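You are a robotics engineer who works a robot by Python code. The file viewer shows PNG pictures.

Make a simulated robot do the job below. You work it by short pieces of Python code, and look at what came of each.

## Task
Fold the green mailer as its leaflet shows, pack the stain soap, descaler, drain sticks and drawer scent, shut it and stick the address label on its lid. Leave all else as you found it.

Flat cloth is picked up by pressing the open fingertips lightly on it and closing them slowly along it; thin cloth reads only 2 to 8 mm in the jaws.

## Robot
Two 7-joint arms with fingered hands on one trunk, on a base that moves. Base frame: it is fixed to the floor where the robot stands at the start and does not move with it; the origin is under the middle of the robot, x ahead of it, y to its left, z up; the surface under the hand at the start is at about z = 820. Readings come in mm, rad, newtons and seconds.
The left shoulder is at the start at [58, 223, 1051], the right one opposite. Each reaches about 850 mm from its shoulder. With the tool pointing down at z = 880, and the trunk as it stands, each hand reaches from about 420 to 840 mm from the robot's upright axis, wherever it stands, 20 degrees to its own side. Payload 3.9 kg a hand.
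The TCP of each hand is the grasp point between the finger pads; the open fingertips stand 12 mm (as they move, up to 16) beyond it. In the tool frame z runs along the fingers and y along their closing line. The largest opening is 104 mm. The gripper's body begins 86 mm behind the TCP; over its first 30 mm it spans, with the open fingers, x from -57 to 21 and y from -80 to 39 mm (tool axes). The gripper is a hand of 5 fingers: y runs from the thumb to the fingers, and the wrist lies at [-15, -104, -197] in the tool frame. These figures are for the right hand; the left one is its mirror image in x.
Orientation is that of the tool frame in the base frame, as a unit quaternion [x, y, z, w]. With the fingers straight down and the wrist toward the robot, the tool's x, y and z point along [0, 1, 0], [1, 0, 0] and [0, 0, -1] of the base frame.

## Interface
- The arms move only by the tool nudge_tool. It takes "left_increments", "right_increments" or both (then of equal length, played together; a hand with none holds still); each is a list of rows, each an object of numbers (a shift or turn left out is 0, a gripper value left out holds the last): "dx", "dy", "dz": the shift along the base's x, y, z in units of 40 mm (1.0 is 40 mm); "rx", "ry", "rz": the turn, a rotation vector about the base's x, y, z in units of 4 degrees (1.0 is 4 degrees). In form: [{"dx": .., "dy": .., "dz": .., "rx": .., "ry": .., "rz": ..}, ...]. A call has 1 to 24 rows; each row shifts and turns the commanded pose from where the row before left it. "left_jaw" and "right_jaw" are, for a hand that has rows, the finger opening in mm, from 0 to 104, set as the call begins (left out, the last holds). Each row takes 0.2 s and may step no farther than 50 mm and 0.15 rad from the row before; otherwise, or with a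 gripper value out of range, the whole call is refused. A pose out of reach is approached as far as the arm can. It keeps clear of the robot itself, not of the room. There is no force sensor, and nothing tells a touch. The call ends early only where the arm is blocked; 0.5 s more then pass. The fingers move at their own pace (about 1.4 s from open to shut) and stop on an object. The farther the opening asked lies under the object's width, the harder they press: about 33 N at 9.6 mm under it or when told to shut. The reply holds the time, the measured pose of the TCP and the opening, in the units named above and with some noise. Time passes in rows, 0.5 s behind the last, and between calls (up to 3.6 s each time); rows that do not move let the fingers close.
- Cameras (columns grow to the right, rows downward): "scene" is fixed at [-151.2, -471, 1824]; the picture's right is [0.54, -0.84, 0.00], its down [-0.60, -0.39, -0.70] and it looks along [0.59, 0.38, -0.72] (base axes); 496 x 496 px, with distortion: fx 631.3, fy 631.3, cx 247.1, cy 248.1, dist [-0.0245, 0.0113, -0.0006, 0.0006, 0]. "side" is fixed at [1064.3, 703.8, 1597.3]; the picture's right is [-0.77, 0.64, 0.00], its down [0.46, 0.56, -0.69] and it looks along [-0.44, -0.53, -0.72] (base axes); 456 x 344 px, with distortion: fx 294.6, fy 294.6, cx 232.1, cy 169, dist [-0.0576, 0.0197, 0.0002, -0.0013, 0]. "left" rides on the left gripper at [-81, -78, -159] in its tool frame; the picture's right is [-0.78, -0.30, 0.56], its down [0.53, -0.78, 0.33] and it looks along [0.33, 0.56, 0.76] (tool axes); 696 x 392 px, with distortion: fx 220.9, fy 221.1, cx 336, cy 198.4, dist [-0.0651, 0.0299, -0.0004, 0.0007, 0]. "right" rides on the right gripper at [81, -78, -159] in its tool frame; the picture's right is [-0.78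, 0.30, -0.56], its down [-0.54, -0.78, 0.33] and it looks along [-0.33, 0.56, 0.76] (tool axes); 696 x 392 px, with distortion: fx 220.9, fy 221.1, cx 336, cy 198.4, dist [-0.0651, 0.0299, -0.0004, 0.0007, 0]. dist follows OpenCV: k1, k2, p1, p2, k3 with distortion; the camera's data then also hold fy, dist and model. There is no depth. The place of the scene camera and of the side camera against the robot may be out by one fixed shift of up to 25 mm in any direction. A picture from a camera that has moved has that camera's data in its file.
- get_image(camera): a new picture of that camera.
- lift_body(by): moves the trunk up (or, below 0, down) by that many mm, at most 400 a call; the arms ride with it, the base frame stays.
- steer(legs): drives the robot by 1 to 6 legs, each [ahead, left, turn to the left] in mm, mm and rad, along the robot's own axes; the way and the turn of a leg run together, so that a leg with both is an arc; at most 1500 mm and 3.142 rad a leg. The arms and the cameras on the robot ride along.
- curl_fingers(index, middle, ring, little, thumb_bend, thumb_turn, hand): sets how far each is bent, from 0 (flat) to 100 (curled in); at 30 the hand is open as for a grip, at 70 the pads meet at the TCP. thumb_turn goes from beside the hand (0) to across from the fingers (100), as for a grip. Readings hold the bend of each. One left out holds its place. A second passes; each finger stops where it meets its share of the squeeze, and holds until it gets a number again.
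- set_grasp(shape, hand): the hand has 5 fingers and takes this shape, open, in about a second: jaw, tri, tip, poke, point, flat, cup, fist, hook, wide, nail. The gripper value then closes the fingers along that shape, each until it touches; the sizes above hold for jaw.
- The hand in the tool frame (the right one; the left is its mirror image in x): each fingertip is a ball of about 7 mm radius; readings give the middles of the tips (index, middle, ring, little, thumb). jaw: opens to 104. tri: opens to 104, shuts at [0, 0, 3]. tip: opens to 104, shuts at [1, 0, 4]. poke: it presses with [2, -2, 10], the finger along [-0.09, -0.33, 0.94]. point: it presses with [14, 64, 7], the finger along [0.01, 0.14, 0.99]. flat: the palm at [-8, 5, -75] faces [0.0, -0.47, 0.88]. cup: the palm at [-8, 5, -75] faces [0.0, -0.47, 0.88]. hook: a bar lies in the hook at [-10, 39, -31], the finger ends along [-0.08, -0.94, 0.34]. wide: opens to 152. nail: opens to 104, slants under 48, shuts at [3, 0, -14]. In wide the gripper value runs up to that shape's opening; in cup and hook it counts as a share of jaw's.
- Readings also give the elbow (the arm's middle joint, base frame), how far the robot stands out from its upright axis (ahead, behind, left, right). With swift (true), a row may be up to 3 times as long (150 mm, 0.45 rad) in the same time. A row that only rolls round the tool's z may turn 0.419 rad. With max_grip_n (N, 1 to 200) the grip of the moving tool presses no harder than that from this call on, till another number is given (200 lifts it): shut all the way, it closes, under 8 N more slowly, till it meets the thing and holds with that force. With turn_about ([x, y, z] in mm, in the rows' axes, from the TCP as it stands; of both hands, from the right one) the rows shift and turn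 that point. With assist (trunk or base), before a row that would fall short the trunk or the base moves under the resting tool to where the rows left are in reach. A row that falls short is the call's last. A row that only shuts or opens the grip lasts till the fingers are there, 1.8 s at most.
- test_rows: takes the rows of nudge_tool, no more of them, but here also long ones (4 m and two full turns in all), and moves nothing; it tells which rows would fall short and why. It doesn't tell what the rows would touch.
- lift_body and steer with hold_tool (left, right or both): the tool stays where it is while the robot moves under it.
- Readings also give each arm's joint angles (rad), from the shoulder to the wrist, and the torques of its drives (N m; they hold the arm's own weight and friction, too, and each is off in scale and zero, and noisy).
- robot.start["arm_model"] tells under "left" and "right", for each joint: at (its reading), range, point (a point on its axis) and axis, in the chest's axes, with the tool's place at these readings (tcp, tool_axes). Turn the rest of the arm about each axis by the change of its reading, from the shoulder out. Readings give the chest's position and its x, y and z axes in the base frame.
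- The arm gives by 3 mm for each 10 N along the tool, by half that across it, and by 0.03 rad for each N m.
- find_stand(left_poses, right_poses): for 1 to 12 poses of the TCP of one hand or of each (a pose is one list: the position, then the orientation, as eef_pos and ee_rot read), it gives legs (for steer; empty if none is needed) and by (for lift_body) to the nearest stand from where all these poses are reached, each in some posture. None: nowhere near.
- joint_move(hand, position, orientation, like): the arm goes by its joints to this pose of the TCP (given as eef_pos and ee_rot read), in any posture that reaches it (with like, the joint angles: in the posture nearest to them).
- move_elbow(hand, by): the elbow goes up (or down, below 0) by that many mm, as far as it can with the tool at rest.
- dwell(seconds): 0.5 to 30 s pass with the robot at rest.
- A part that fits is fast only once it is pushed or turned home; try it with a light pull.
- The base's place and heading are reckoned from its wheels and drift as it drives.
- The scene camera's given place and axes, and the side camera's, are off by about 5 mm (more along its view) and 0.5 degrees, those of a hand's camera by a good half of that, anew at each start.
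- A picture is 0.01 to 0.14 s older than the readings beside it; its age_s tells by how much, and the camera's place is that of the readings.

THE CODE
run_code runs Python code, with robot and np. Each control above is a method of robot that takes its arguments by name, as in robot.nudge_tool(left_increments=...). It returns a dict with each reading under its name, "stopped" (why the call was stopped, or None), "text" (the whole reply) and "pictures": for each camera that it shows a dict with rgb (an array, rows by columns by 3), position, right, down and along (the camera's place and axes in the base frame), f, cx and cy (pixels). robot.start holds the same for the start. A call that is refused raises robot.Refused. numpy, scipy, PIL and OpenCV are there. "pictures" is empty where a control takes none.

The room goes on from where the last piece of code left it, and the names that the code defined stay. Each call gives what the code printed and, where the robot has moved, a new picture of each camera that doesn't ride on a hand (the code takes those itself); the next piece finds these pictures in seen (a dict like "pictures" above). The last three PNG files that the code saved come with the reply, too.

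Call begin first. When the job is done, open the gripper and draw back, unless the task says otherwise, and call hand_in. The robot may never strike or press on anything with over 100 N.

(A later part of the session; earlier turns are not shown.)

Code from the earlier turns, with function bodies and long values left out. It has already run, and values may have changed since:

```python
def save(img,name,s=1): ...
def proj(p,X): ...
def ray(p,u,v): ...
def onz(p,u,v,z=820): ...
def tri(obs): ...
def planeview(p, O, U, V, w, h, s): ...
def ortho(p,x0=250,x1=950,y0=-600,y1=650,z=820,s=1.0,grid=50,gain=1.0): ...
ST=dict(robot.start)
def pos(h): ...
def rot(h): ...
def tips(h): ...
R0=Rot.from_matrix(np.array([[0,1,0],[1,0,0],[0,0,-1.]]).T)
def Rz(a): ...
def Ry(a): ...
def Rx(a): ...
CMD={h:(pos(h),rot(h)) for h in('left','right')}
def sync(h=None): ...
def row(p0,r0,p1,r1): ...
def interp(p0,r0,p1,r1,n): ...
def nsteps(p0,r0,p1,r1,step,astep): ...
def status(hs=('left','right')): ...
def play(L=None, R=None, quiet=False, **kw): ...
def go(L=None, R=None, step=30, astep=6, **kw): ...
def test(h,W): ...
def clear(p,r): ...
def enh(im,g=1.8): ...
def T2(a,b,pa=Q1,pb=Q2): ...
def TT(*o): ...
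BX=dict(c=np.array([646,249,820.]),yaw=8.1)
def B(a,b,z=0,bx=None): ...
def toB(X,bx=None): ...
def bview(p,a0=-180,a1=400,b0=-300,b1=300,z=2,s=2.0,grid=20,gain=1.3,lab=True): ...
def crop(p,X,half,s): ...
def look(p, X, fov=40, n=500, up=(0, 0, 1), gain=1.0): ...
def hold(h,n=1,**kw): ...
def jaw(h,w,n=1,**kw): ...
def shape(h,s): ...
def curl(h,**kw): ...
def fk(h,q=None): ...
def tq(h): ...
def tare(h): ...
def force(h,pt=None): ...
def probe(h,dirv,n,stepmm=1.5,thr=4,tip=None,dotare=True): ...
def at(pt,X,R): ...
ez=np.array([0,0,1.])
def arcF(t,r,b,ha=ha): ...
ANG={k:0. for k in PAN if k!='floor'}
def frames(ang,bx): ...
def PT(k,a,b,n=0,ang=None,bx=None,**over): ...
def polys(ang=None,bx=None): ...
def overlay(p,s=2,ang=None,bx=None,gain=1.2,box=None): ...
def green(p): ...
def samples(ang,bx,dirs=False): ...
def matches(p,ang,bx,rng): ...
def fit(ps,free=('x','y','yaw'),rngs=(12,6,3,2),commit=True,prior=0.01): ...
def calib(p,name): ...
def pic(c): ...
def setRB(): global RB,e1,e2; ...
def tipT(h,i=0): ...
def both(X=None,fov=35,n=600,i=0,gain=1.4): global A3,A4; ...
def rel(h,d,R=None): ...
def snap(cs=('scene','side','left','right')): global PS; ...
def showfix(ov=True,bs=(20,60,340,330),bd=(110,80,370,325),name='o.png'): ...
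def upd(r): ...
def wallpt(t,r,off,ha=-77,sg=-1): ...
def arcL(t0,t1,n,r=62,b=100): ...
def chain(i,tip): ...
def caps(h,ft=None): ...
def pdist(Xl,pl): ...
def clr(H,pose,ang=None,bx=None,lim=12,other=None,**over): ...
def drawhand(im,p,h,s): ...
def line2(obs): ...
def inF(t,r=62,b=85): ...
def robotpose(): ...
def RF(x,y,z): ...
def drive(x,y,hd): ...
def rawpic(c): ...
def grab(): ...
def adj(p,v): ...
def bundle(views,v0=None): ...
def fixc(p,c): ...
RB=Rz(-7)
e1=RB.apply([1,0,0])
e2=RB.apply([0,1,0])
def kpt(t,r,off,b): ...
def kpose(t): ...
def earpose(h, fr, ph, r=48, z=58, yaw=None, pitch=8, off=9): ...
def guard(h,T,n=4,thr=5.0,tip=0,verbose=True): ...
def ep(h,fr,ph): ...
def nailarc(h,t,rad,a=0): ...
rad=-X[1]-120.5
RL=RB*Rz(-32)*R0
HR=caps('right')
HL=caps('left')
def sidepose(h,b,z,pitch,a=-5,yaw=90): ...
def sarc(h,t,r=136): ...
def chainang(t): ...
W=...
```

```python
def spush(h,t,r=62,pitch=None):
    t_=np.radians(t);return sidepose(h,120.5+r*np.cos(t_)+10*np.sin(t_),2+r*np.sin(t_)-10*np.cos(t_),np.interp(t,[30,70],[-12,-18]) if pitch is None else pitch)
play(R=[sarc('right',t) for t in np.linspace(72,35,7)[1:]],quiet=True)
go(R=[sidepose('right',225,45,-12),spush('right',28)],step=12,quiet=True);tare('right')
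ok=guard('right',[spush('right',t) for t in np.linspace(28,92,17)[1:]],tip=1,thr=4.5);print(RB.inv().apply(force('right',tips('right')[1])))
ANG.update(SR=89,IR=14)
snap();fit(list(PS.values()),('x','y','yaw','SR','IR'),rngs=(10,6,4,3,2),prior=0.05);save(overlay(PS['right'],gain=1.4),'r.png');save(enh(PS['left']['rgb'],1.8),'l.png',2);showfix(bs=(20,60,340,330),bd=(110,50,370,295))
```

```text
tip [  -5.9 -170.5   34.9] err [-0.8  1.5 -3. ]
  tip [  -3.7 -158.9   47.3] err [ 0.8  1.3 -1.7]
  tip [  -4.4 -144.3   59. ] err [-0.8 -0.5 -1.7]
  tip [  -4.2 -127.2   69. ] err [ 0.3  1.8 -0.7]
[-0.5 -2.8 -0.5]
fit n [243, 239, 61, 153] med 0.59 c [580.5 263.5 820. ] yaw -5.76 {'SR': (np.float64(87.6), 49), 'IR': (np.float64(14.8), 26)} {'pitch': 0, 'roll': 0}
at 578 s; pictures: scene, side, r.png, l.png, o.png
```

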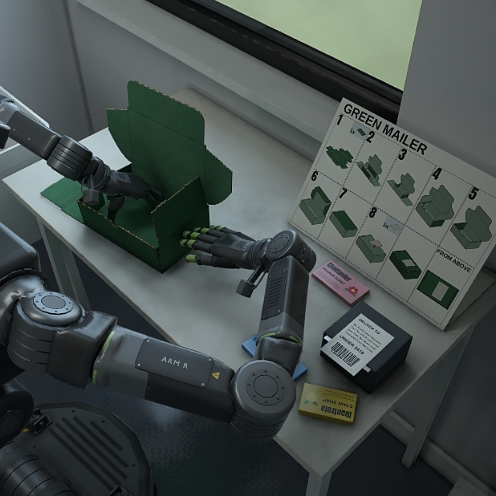

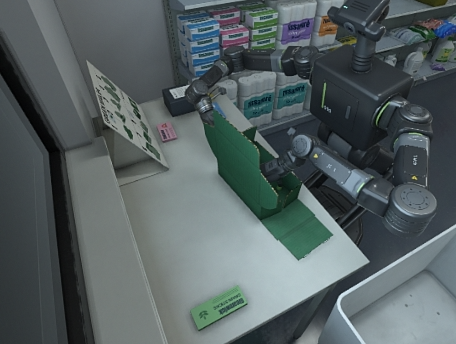

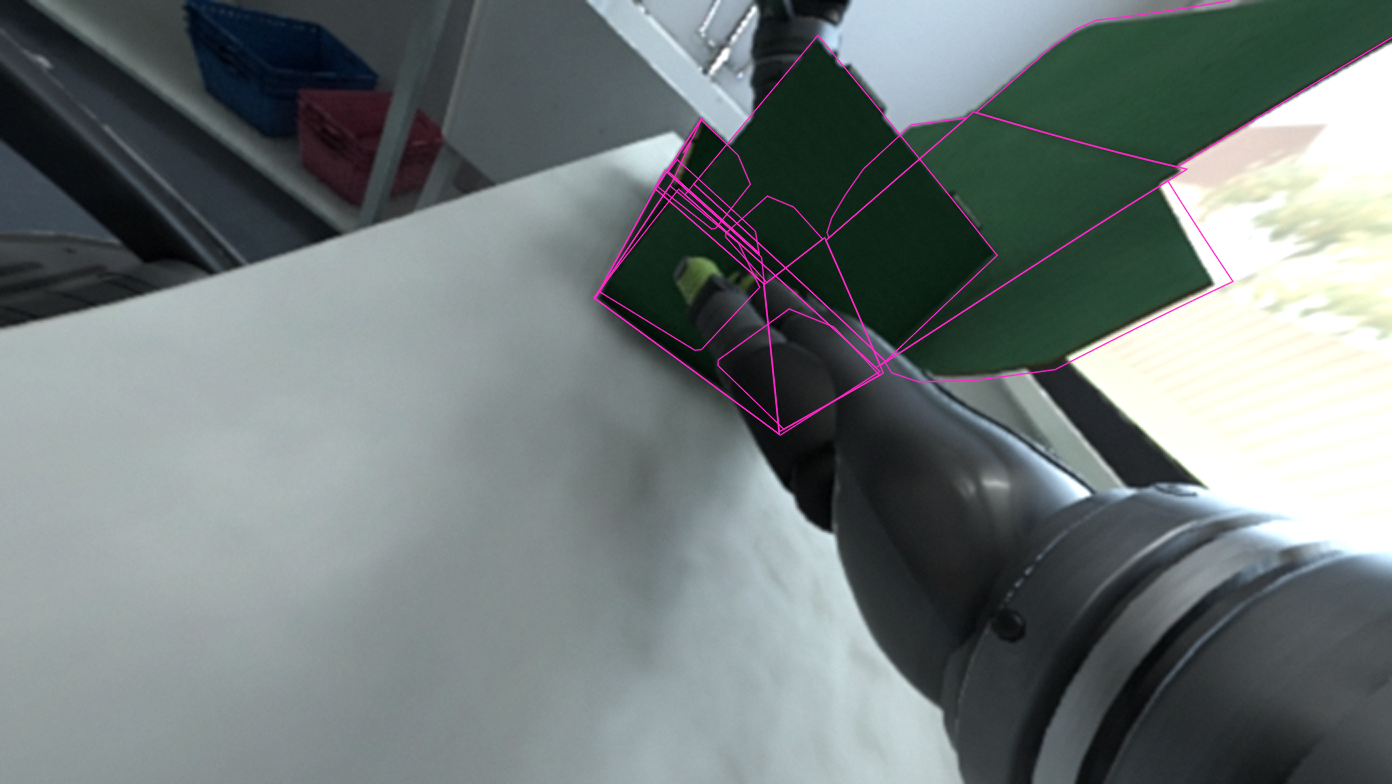

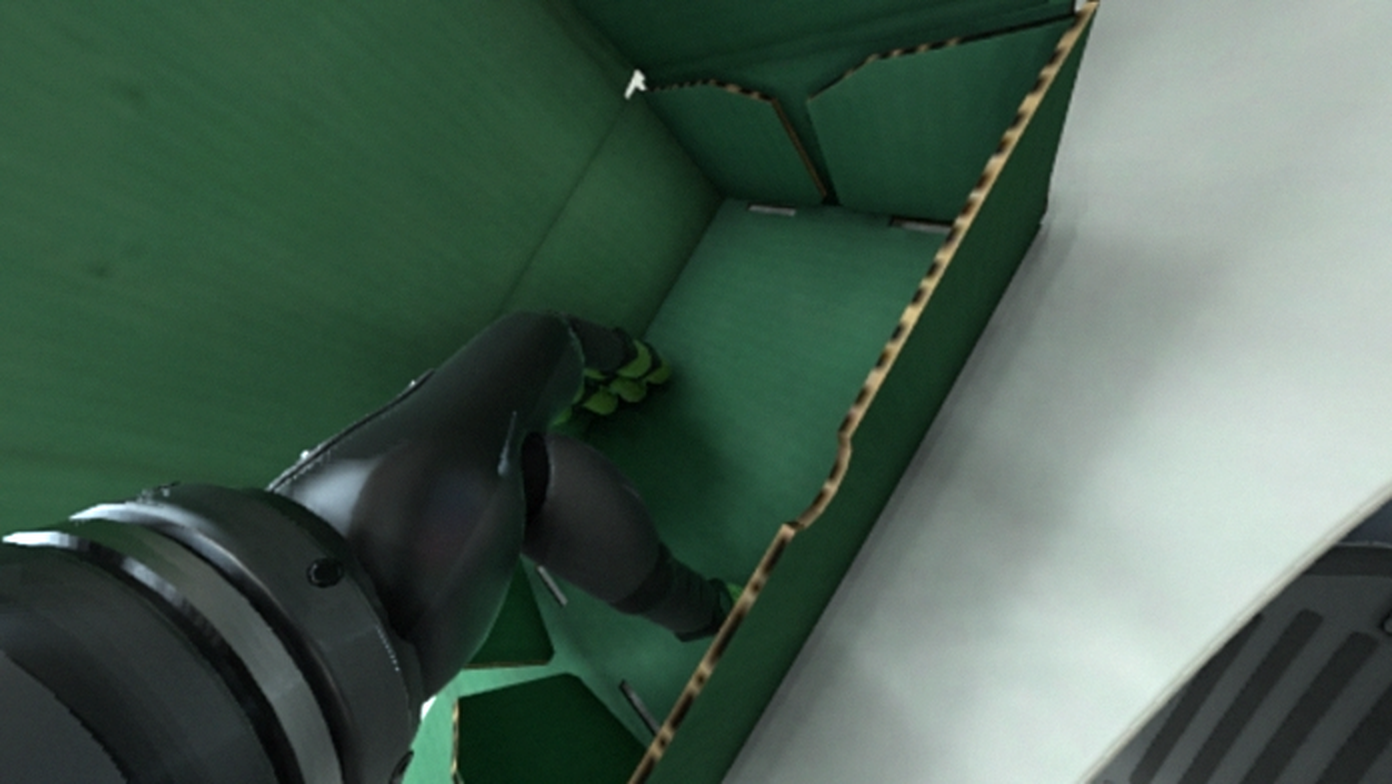

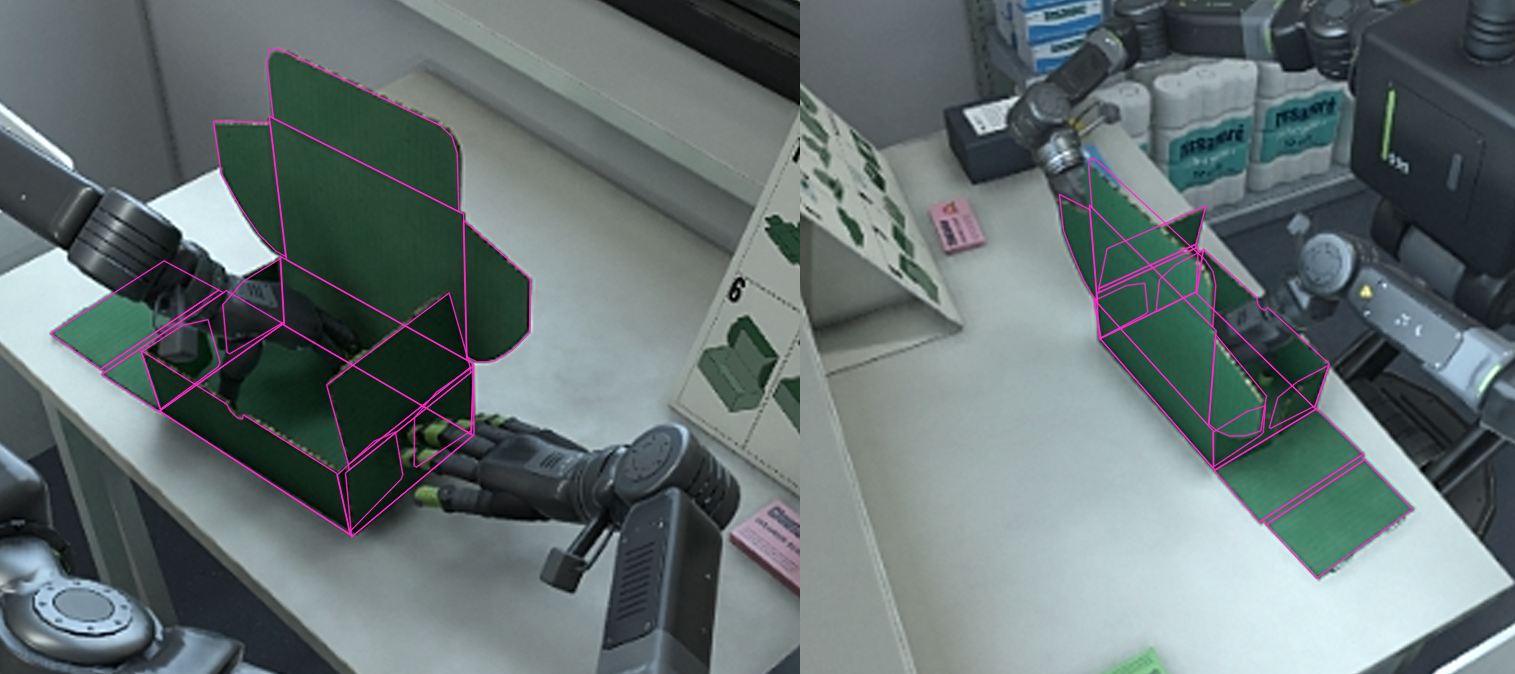

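```python
probe('right',e2,3,1.5,6,tip=1,dotare=False)
upd(robot.dwell(seconds=5))
snap();fit(list(PS.values()),('x','y','yaw','SR','IR'),rngs=(6,4,3,2),prior=0.05)
play(R=[spush('right',t) for t in np.linspace(90,45,9)[1:]],quiet=True)
go(R=[sidepose('right',240,55,-10),sidepose('right',265,130,-10)],step=20,quiet=True)
ANG.update(SR=62)
snap();fit(list(PS.values()),('x','y','yaw','SR','IR','F','K'),rngs=(14,10,6,4,3,2),prior=0.05);showfix(bs=(20,60,340,330),bd=(110,50,370,295))
```

```text
cmd [ -13.8 -221.3   13.8] err [ 1.2  0.1 -1.2] tip [  -3.1 -124.9   64.4] F [-0.4 -2.7  0.5]
cmd [ -13.8 -219.8   13.8] err [0.5 0.4 0.6] tip [  -3.4 -125.4   64.4] F [-1.4 -5.7  2.4]
cmd [ -13.8 -218.3   13.8] err [ 0.3 -0.7  0.5] tip [  -3.2 -125.    64.3] F [-1.9 -8.5  1.7]
fit n [241, 239, 91, 149] med 0.58 c [580.3 264.1 820. ] yaw -5.46 {'SR': (np.float64(88.5), 44), 'IR': (np.float64(15.5), 29)} {'pitch': 0, 'roll': 0}
fit n [256, 244, 72, 186] med 0.67 c [580.2 264.2 820. ] yaw -5.49 {'SR': (np.float64(65.5), 58), 'IR': (np.float64(15.9), 33), 'F': (np.float64(88.0), 123), 'K': (np.float64(83.5), 43)} {'pitch': 0, 'roll': 0}
at 595 s; pictures: scene, side, o.png
```

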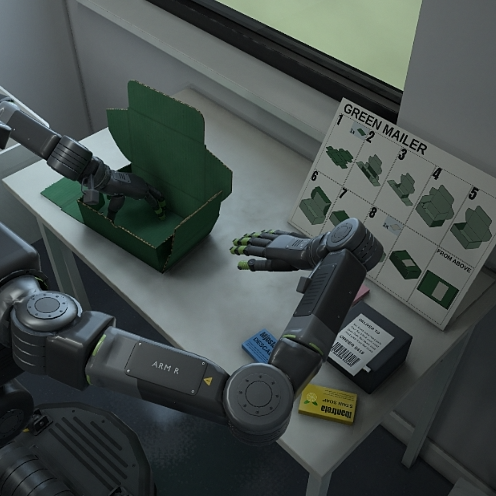

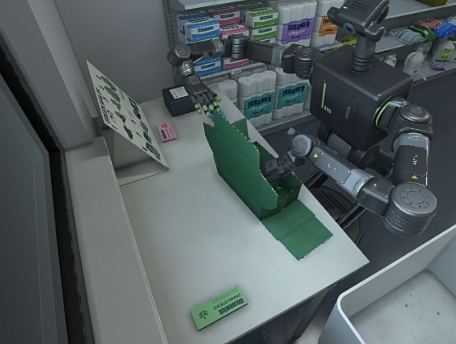

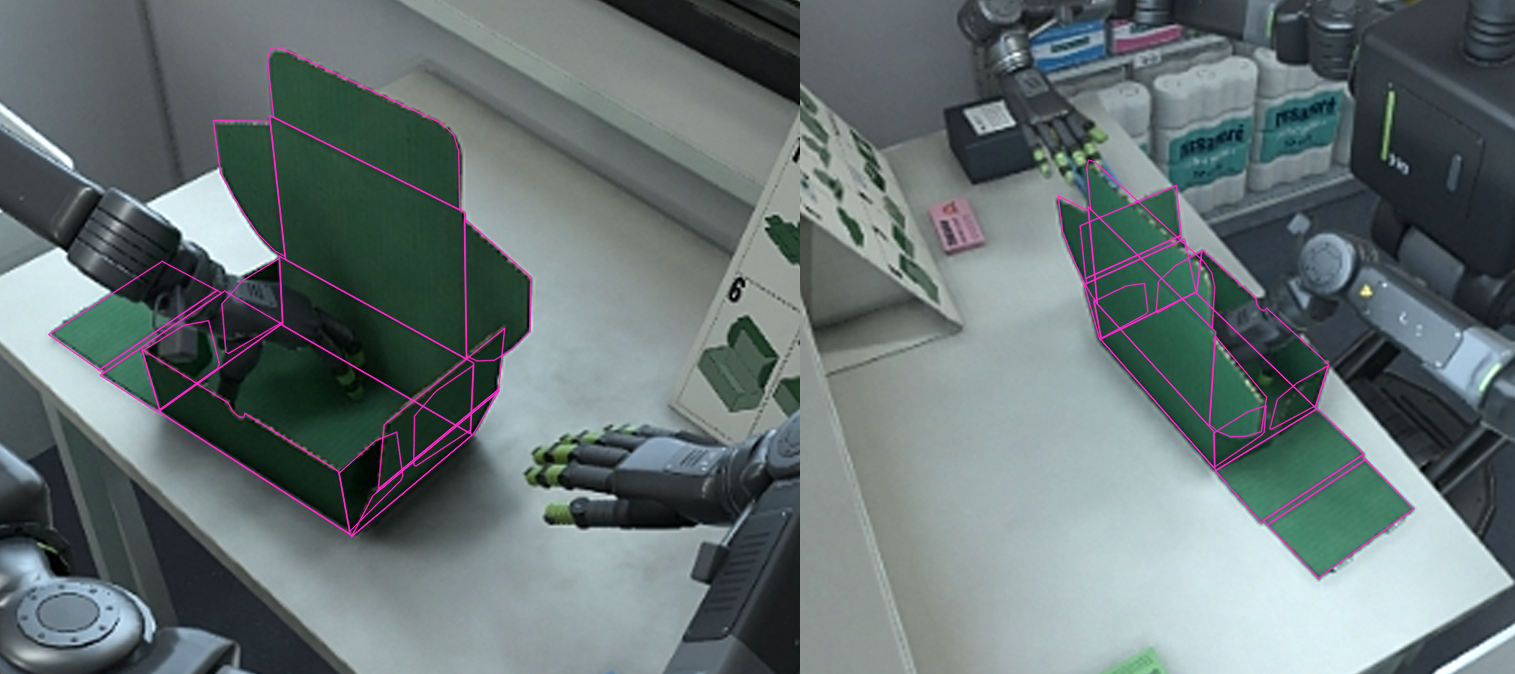

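```python
setRB()
go(L=rel('left',ez*20),step=8,quiet=True);jaw('left',80)
go(L=[rel('left',ez*90-e1*8),(B(-20,180,130),RB*Rz(-60)*R0),(B(0,270,90),RB*Rz(-88)*R0)],R=[(B(-30,-300,220),RB*Rz(60)*R0)],step=25,quiet=True)
shape('right','jaw');jaw('right',104);HRO=caps('right');jaw('right',85);HR=caps('right')
RR=RB*Rz(25)*R0
W=[(B(-40,-170,205),RB*Rz(40)*Ry(-5)*R0),(B(-20,-15,190),RR),(B(-12,-15,100),RR),(B(-4,-15,24),RR)]
for w in W: print(clr(HR,w,lim=20))
print(clr(HRO,(B(-3,-15,13),RR),lim=15,SL=90,TL=45,IL=45),clr(HRO,(B(-3,-15,13),RR),lim=15,SL=90,TL=0,IL=20))
print(test('right',W)['text'].split('\n')[0])
```

```text
{}
{}
{'F': (20, 'th2')}
{'floor': (9, 'th2'), 'F': (15, 'th0'), 'K': (13, 'li2'), 'table': (12, 'th2')}
{'floor': (-1, 'mi2'), 'F': (8, 'th1'), 'K': (4, 'li2'), 'table': (2, 'mi2')} {'floor': (-1, 'mi2'), 'F': (8, 'th1'), 'K': (4, 'li2'), 'table': (2, 'mi2')}
every row is in reach
at 607 s; pictures: scene, side
```

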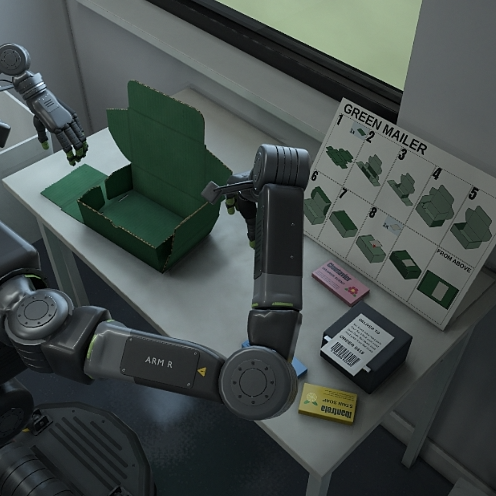

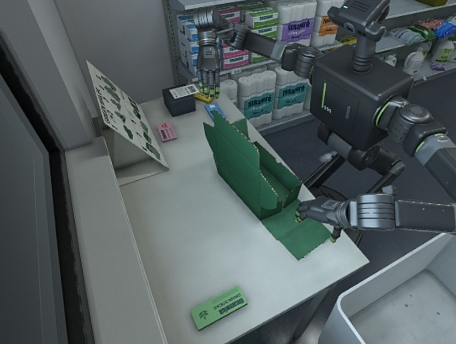

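```python
go(R=W[:3],step=25);go(R=W[3],step=15,quiet=True);jaw('right',100);tare('right');go(R=(B(-4,-15,4),RR),step=5);print(force('right'))
shape('left','nail');jaw('left',46);hold('left',1)
snap();fit(list(PS.values()),('x','y','yaw','F','K','SR'),rngs=(8,4,3,2),prior=0.05);setRB()
tL=tipT('left',4);RL=RB*Rz(-90)*Ry(-6)*R0;print(tL)
go(L=at(tL,B(0,300,15),RL),step=15);hold('left',1)
probe('left',-ez,10,1.2,2.2,tip=4)
save(np.hstack([look(pic('side'),tips('left')[4],16,600,gain=1.2),look(pic('left'),tips('left')[4],30,600,gain=1.2)]),'h.png')
```

```text
right pos [565.8 250.7 920.2] err [-1.   0.3  0.2] aerr [0.1 0.3 0.2] w 84.4 elbow [ 430.9  -96.1 1085.4] q [1.84, 0.49, -1.44, 2.13, 1.15, -1.41, 1.18]
right pos [577.2 252.  831.1] err [2.4 2.4 7.1] aerr [ 0.6 -1.4 -0.1] w 94.5 elbow [ 432.9  -98.4 1031.9] q [1.68, 0.5, -1.6, 2.12, 0.87, -1.29, 1.24]
[-1.  -0.4 19.2]
fit n [230, 230, 207, 88] med 0.42 c [583.3 266.7 820. ] yaw -5.56 {'F': (np.float64(86.7), 133), 'K': (np.float64(84.0), 43), 'SR': (np.float64(64.5), 28)} {'pitch': 0, 'roll': 0}
[ -1.6 -30.9 -14.3]
left pos [610.2 534.5 824.1] err [-0.6  1.5  0.1] aerr [ 0.  -0.1 -0.1] w 44.6 elbow [ 377.   812.6 1025.1] q [1.49, 1.27, -1.39, 1.73, 2.18, -1.2, -1.22]
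cmd [  1.6 267.8   2.8] err [ 1.3  1.  -0.8] tip [  1.2 301.1  13. ] F [-0.4  0.7  1.7]
cmd [  1.6 267.8   1.6] err [ 0.3  0.1 -1.4] tip [  0.3 300.1  11.2] F [-0.4  0.4  1. ]
cmd [  1.6 267.8   0.4] err [ 0.2 -1.9 -0.9] tip [  0.4 298.1  10.5] F [-0.4  0.6  1.2]
cmd [  1.6 267.8  -0.8] err [ 1.  -0.5 -1.1] tip [  1.1 299.6   9.2] F [-0.1  0.3  0.3]
cmd [  1.6 267.8  -2. ] err [-0.5  0.7 -1.1] tip [ -0.6 300.6   7.9] F [0.3 0.5 0.6]
cmd [  1.6 267.8  -3.2] err [-0.6  0.6 -0.2] tip [  0.1 299.1   7.2] F [-0.4 -0.1  2.8]
at 631 s; pictures: scene, side, h.png
```

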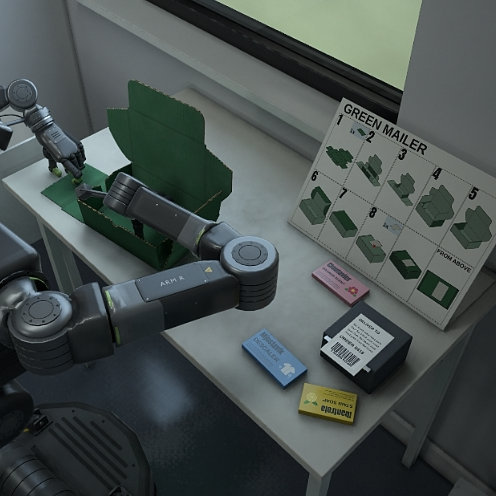

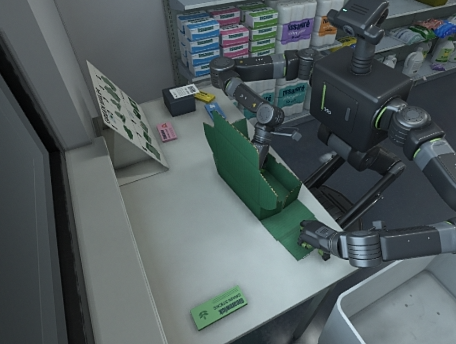

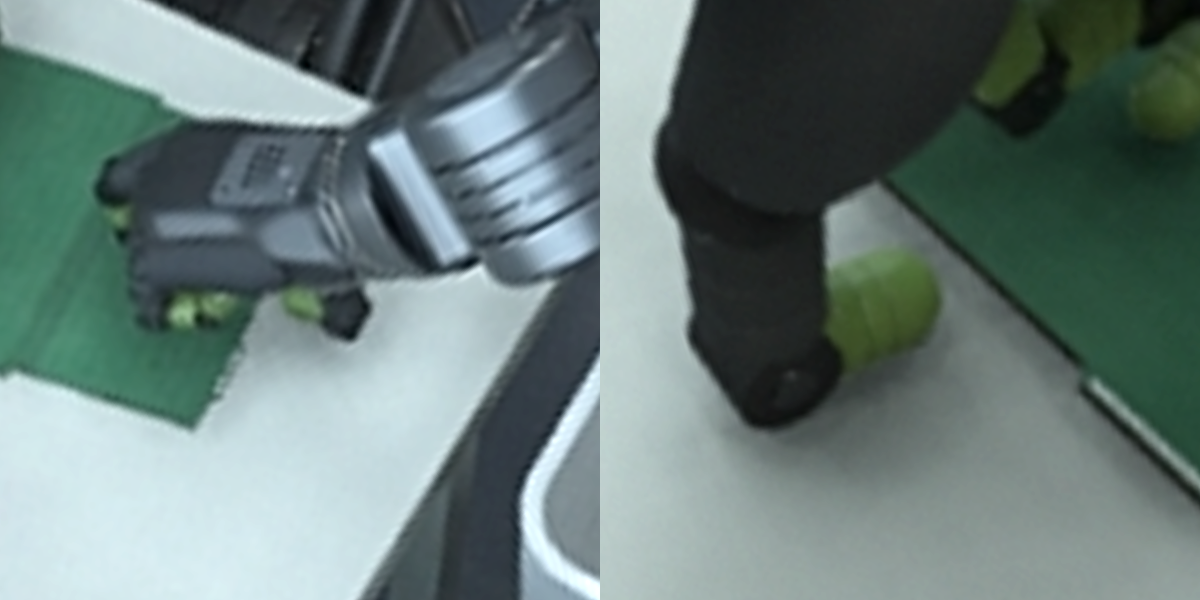

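```python
go(L=rel('left',-ez*0.8-e2*8),step=3,quiet=True)
probe('left',-e2,6,2.0,5.5,tip=4,dotare=False)
notch=tL+np.array([0,4,7.])
X=toB(CMD['left'][0]+CMD['left'][1].apply(notch));rad=X[1]-120.5;print('notch',X,rad)
play(L=[nailarc('left',t,rad-t*0.06) for t in np.linspace(0,8,7)[1:]]);print(RB.inv().apply(force('left',tips('left')[4])))
save(np.hstack([look(pic('side'),tips('left')[4],16,600,gain=1.2),look(pic('left'),tips('left')[4],40,600,gain=1.2)]),'h.png')
```

```text
cmd [  1.6 257.8  -4. ] err [1.6 0.6 0.8] tip [  1.6 290.7   8.8] F [0.2 0.4 3. ]
cmd [  1.6 255.8  -4. ] err [0.3 1.2 2. ] tip [  0.9 289.3   8.9] F [0.1 2.5 4.3]
cmd [  1.6 253.8  -4. ] err [0.7 2.5 1.1] tip [  1.4 289.    8.8] F [0.1 5.  5.5]
cmd [  1.6 251.8  -4. ] err [2.  3.4 2.4] tip [  1.3 288.5   9.4] F [-0.6  9.   5. ]
notch [ -0.  279.3   0.5] 158.79021317565343
left pos [610.9 518.5 837.4] err [ 1.8  3.2 -0. ] aerr [0.3 0.2 0. ] w 45.1 elbow [ 390.3  804.2 1031.7] q [1.59, 1.24, -1.44, 1.78, 2.14, -1.2, -1.11]
[-1.3  9.8  2.7]
at 637 s; pictures: scene, side, h.png
```

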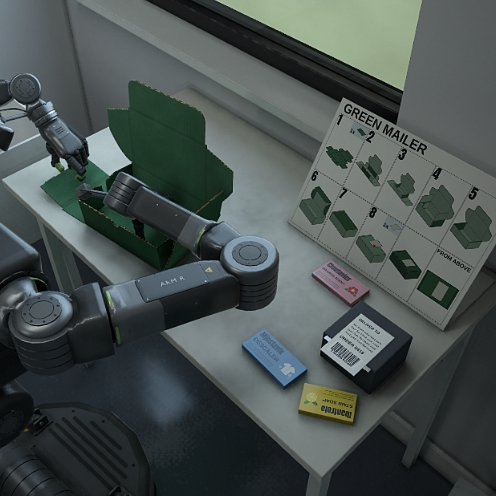

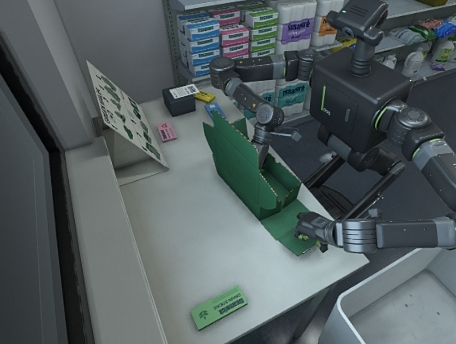

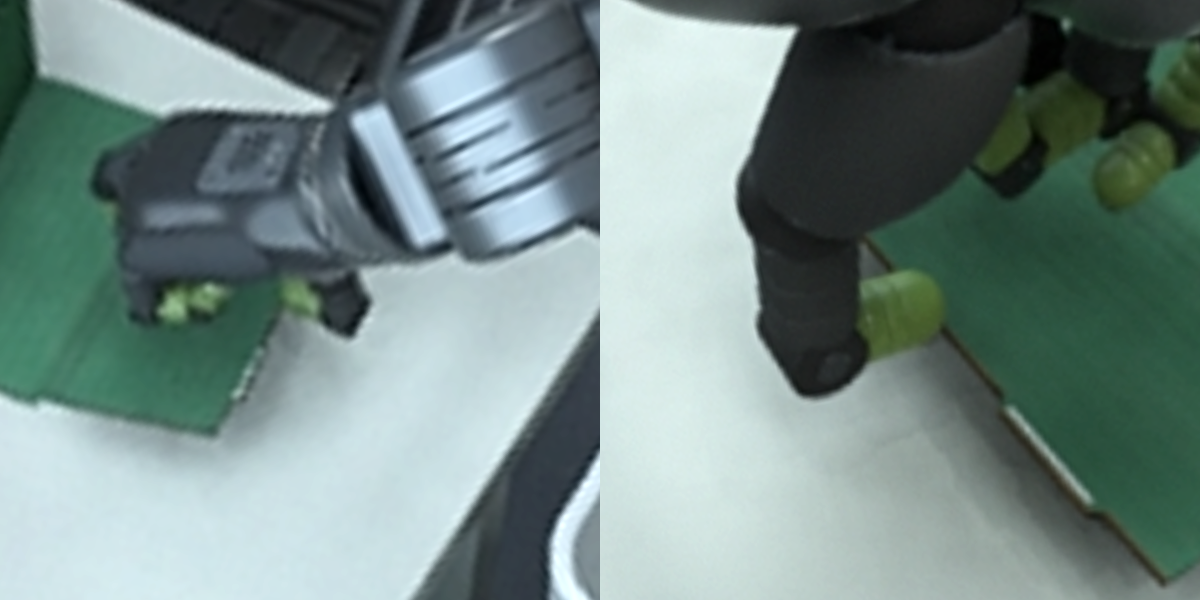

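```python
ok=guard('left',[nailarc('left',t,rad-t*0.03) for t in np.linspace(8,28,9)[1:]],tip=4,thr=7)
ok=guard('left',[nailarc('left',t,rad-1-(t-28)*0.13) for t in np.linspace(28,50,9)[1:]],tip=4,thr=7)
ANG.update(SL=33,IL=37)
snap();fit(list(PS.values()),('SL','IL'),rngs=(10,6,4,3,2),prior=0.05);save(overlay(PS['left'],gain=1.2),'l0.png')
play(L=[nailarc('left',t,rad+(50-t)*1.0) for t in np.linspace(50,32,7)[1:]],quiet=True)
go(L=(B(0,290,130),RB*Rz(-80)*R0),step=15)
ANG.update(SL=10,IL=10)
snap();fit(list(PS.values()),('x','y','yaw','SL','IL','DL','K','lid'),rngs=(14,10,6,4,3,2),prior=0.05);save(overlay(PS['left'],gain=1.2),'l.png');showfix(bs=(20,60,340,330),bd=(110,50,370,295))
```

```text
tip [  1.1 275.7  56.2] err [ 0.5  0.3 -1.6]
  tip [  2.1 265.1  82.1] err [ 1.2  1.1 -1.2]
  tip [  2.3 247.2 105.8] err [ 1.5  1.6 -2. ]
  tip [  1.  223.4 127.3] err [ 0.2  0.3 -1. ]
fit n [186, 173, 124, 80] med 0.65 c [583.3 266.7 820. ] yaw -5.56 {'SL': (np.float64(1.4), 58), 'IL': (np.float64(38.5), 11)} {'pitch': 0, 'roll': 0}
left pos [613.3 556.  950. ] err [1.9 0.7 0. ] aerr [ 0.  -0.1  0.1] w 46.5 elbow [ 374.2  814.7 1059.2] q [1.75, 1.29, -1.29, 1.76, 2.11, -1.42, -0.83]
fit n [227, 232, 188, 87] med 0.4 c [583.7 265.3 820. ] yaw -5.4 {'SL': (np.float64(1.6), 59), 'IL': (np.float64(-1.5), 115), 'DL': (np.float64(2.4), 24), 'K': (np.float64(84.7), 53), 'lid': (np.float64(2.9), 4)} {'pitch': 0, 'roll': 0}
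at 650 s; pictures: scene, side, l0.png, l.png, o.png
```

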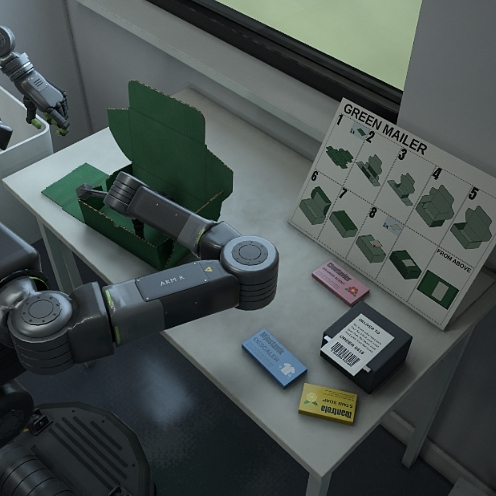

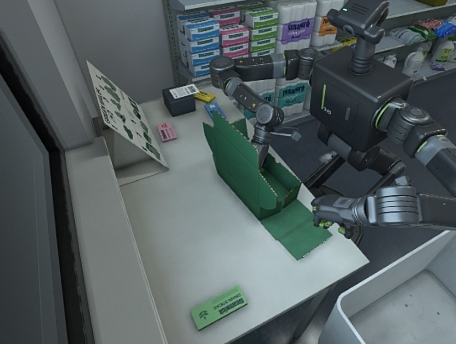

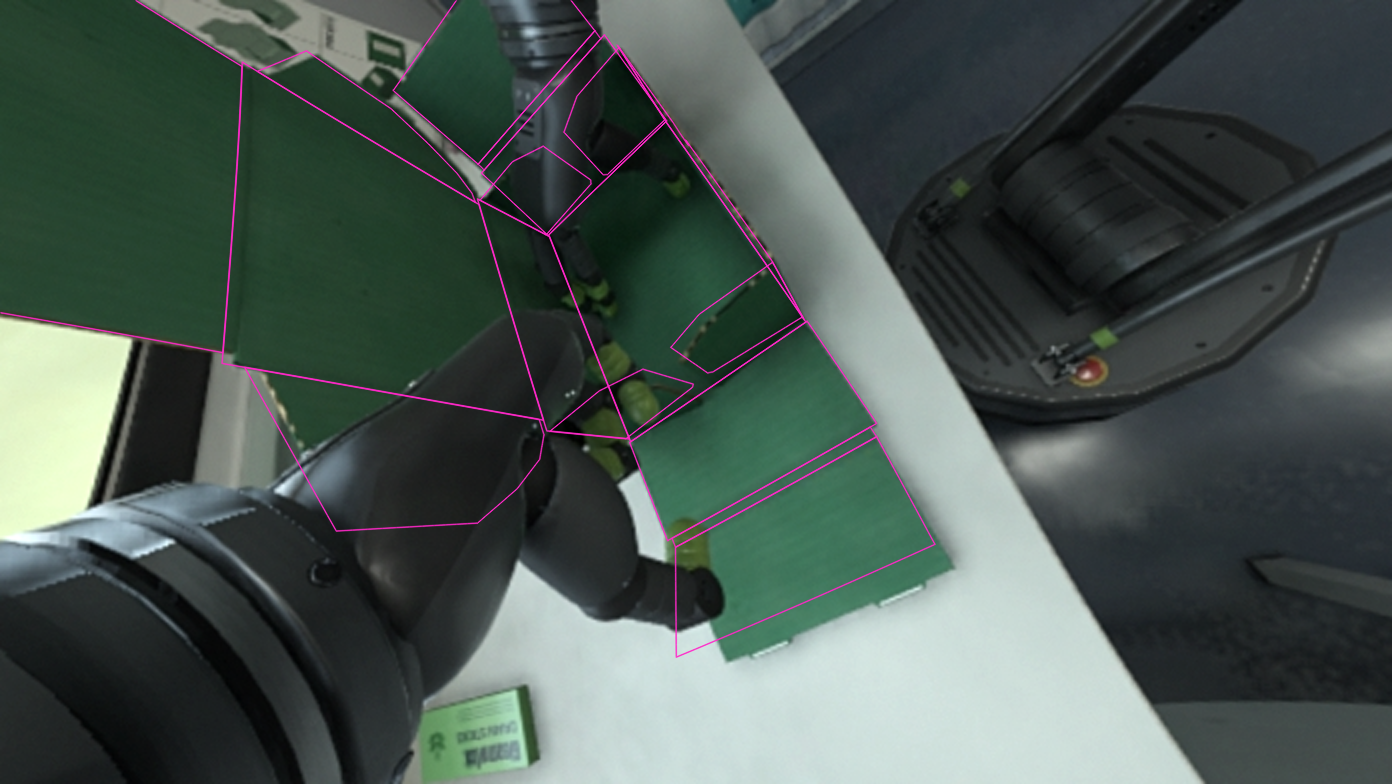

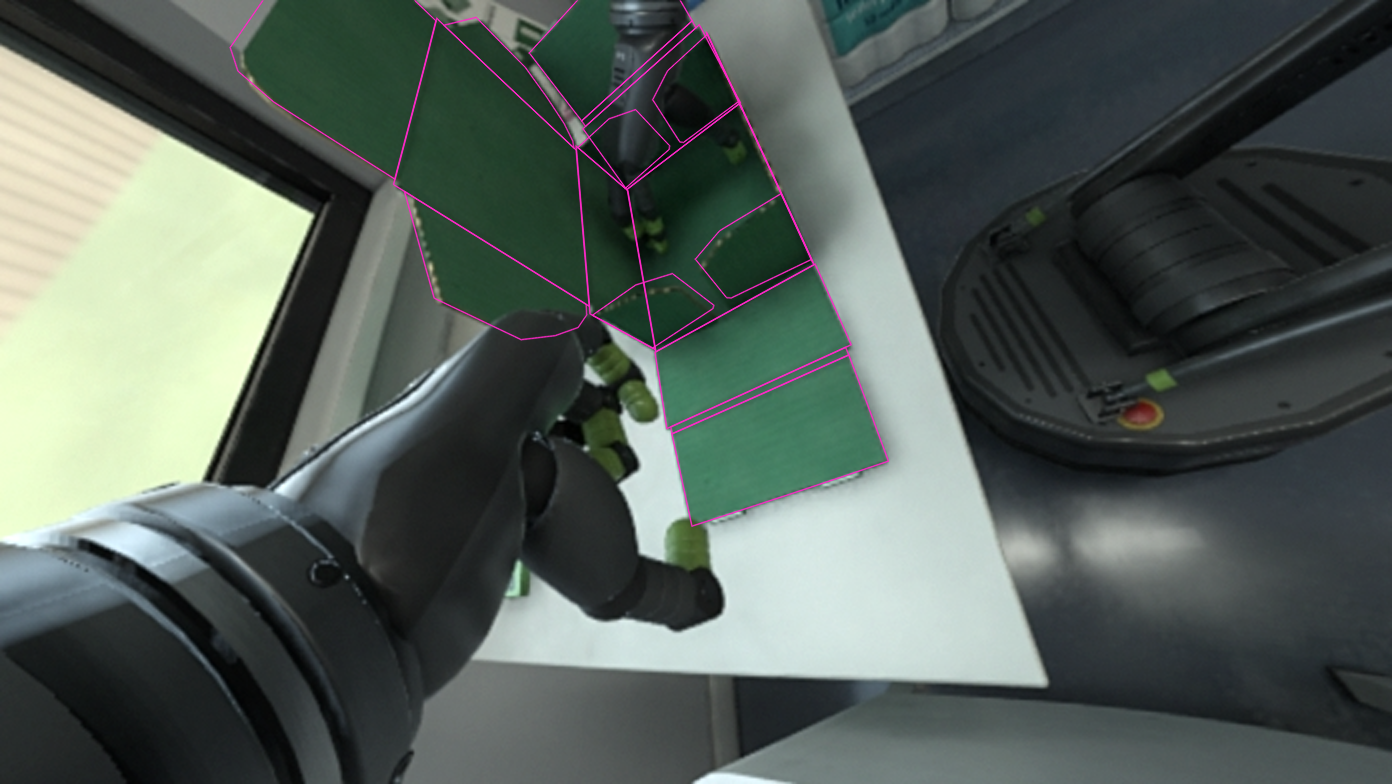

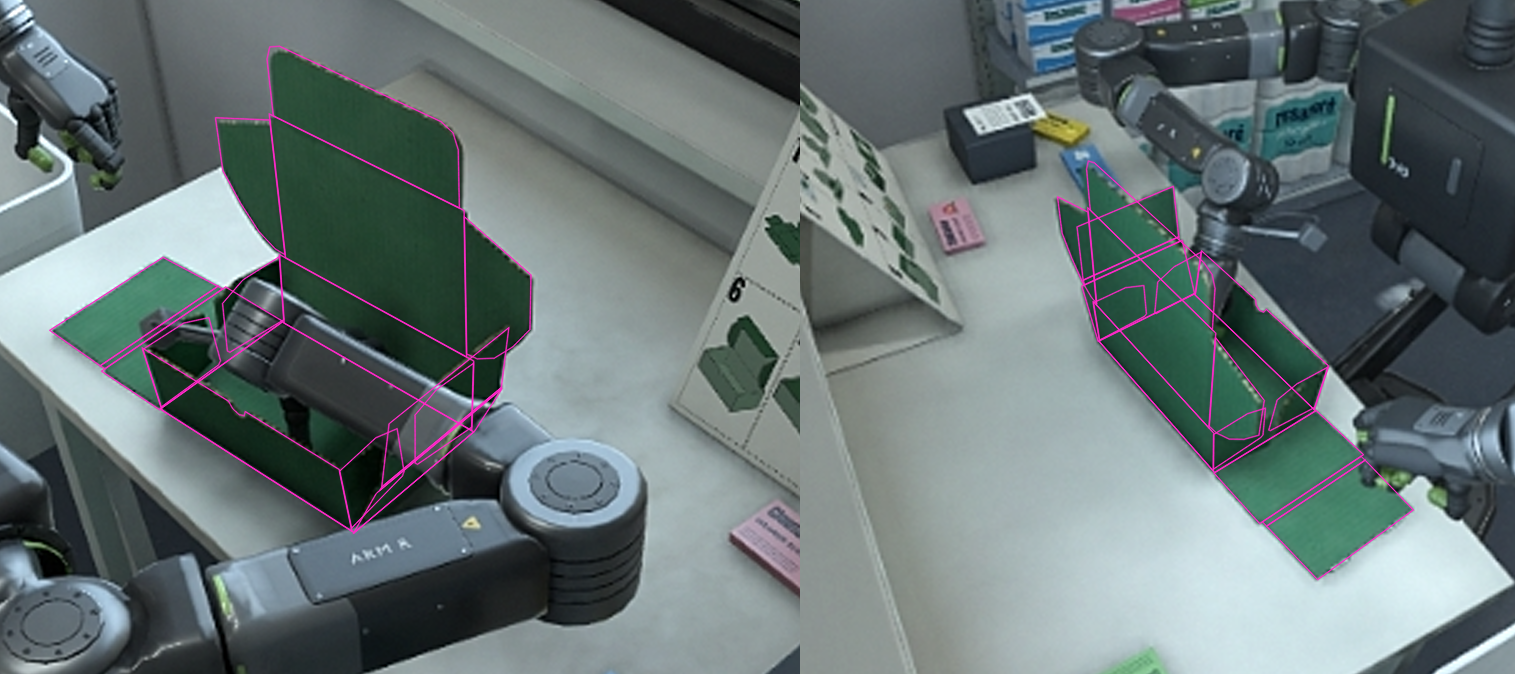

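```python
import inspect
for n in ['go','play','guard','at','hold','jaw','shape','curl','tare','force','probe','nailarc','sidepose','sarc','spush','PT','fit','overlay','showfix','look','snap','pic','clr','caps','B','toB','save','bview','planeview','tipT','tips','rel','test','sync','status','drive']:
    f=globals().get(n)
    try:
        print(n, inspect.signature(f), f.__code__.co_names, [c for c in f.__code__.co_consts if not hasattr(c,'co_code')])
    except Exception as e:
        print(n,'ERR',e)
print(BX,ANG)
status()
```

```text
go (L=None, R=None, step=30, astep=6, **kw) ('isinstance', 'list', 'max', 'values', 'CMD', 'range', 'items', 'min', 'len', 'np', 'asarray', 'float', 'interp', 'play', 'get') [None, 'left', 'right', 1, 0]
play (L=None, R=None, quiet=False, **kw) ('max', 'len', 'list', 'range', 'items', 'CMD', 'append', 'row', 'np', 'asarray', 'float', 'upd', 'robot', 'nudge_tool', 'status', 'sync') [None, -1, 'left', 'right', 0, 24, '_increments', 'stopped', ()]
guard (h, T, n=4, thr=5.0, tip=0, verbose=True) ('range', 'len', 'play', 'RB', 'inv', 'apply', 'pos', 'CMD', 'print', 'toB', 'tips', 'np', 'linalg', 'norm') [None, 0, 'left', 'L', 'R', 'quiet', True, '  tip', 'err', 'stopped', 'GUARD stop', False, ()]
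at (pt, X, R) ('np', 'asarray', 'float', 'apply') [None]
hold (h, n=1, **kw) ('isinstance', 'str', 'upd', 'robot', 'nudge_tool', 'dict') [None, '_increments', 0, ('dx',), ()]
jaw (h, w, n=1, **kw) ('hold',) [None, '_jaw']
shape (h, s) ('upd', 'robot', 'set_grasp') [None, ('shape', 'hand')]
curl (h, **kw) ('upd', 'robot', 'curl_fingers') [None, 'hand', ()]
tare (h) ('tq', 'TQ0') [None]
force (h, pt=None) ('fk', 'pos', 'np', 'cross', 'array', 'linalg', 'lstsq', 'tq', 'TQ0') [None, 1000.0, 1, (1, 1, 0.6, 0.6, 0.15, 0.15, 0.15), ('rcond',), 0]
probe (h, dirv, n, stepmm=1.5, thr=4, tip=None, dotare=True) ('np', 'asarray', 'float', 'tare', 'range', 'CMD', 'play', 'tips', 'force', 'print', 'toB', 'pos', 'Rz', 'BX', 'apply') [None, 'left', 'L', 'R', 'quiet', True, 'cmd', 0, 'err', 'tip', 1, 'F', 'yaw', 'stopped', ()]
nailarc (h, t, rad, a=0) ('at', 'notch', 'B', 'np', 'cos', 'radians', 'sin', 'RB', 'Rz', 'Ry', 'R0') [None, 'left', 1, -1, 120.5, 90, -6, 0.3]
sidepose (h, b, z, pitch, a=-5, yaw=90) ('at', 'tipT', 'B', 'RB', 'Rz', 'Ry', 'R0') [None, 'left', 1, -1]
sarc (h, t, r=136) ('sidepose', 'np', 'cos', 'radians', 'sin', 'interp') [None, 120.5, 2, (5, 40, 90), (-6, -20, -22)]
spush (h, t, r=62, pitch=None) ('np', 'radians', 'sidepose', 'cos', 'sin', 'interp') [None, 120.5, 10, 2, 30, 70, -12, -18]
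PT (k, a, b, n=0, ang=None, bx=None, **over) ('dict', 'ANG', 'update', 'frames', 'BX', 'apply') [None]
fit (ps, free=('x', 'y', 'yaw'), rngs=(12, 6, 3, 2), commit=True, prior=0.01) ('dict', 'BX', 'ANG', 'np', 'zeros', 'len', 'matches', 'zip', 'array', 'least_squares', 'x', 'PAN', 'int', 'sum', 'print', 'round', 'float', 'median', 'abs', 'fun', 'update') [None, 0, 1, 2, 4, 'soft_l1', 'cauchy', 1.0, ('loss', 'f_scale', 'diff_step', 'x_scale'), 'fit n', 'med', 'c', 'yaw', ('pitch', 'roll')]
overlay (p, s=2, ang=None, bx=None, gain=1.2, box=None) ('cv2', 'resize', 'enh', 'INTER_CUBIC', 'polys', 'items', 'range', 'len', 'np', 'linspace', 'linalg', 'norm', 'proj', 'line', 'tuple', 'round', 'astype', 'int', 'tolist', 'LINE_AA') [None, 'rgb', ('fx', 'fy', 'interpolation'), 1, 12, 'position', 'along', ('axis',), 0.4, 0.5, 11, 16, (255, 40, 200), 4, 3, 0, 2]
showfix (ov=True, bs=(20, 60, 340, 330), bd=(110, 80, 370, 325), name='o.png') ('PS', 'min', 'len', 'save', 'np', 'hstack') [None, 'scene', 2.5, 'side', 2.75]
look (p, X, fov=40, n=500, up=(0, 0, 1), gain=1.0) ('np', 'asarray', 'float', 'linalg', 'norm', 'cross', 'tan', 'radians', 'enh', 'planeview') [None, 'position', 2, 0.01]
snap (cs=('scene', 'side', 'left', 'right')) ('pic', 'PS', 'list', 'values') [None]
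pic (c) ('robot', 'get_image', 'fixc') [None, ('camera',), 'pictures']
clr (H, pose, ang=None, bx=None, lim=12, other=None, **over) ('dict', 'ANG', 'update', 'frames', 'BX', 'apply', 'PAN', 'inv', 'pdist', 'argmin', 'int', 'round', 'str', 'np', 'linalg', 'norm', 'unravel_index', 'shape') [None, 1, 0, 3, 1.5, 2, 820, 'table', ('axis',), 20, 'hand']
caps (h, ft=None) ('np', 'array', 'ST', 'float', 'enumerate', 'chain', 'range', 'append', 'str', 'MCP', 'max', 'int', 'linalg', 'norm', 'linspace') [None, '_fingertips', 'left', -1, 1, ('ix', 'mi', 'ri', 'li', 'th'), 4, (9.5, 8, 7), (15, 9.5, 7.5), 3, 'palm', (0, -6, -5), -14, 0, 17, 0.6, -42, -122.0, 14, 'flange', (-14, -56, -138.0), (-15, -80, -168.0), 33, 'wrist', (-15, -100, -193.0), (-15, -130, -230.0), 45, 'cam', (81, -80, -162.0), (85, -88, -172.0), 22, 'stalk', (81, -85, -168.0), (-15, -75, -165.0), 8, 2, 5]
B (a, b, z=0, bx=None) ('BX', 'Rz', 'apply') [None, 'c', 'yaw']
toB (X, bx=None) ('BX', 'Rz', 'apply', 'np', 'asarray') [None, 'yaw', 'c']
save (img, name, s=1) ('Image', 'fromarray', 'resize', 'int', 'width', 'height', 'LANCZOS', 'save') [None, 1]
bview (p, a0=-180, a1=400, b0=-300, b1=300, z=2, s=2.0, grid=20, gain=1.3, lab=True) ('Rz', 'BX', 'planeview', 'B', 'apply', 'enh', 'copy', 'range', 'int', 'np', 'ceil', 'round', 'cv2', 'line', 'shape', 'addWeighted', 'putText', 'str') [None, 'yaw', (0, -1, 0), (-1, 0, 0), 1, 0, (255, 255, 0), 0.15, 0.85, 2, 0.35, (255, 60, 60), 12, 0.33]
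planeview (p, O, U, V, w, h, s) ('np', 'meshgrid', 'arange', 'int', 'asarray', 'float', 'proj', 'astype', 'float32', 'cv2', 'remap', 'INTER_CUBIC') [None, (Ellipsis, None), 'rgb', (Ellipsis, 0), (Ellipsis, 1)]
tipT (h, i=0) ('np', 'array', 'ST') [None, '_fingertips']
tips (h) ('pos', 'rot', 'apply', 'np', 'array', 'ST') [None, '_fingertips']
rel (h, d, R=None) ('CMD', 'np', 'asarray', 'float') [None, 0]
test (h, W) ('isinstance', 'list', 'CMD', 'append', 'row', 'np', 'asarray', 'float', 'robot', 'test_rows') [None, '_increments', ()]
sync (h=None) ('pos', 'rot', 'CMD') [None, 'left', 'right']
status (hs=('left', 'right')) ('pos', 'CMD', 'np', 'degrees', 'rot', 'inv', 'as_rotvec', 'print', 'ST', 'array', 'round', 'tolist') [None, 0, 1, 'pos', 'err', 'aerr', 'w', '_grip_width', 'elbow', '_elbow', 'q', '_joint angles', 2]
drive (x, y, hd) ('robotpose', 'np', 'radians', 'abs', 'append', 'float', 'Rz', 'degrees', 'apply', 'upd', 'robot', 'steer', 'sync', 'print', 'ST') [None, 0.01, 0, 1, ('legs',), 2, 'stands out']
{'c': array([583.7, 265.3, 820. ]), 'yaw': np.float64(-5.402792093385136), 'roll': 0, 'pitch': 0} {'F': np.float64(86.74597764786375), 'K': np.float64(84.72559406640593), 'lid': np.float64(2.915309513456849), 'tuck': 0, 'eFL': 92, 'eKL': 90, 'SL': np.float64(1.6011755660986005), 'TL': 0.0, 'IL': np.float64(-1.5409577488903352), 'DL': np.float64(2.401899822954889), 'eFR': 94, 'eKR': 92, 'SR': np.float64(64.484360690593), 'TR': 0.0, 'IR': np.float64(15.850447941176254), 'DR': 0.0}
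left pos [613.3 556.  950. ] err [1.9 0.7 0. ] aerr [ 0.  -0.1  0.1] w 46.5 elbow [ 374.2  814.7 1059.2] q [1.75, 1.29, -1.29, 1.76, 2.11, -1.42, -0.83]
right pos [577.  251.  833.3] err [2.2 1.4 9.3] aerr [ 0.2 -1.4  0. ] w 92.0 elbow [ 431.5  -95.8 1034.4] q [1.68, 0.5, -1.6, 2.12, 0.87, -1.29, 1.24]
at 650 s; pictures: none, as the robot has not moved
```

```python
snap()
showfix()
save(enh(PS['left']['rgb'],1.2),'l.png',1.6)
save(enh(PS['right']['rgb'],1.2),'r.png',1.6)
print(notch, tips('left'), [toB(t) for t in tips('left')])
print(ST.keys())
```

```text
[ -1.6 -26.9  -7.3] [[ 614.9  525.8  964.1]
 [ 622.   560.3  997.6]
 [ 637.5  564.6 1005.2]
 [ 649.2  566.3 1012.8]
 [ 610.1  587.1  965.2]] [array([  6.5, 262.4, 144.1]), array([ 10.3, 297.3, 177.6]), array([ 25.3, 303. , 185.2]), array([ 36.8, 305.9, 192.8]), array([ -4.1, 322.9, 145.2])]
dict_keys(['stopped', 'text', 'time', 'left_eef_pos', 'left_ee_rot', 'left_grip_width', 'left_shape', 'left_bend', 'left_fingertips', 'left_joint angles', 'left_joint torques', 'left_elbow', 'right_eef_pos', 'right_ee_rot', 'right_grip_width', 'right_shape', 'right_bend', 'right_fingertips', 'right_joint angles', 'right_joint torques', 'right_elbow', 'trunk travel left (down, up)', 'robot x, y, heading', 'stands out', 'chest position', 'chest axes', 'pictures', 'arm_model', "right joints allow a turn about the tool's z of", "left joints allow a turn about the tool's z of", 'left hand out of reach, approached as far as the arm can'])
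at 653 s; pictures: o.png, l.png, r.png
```

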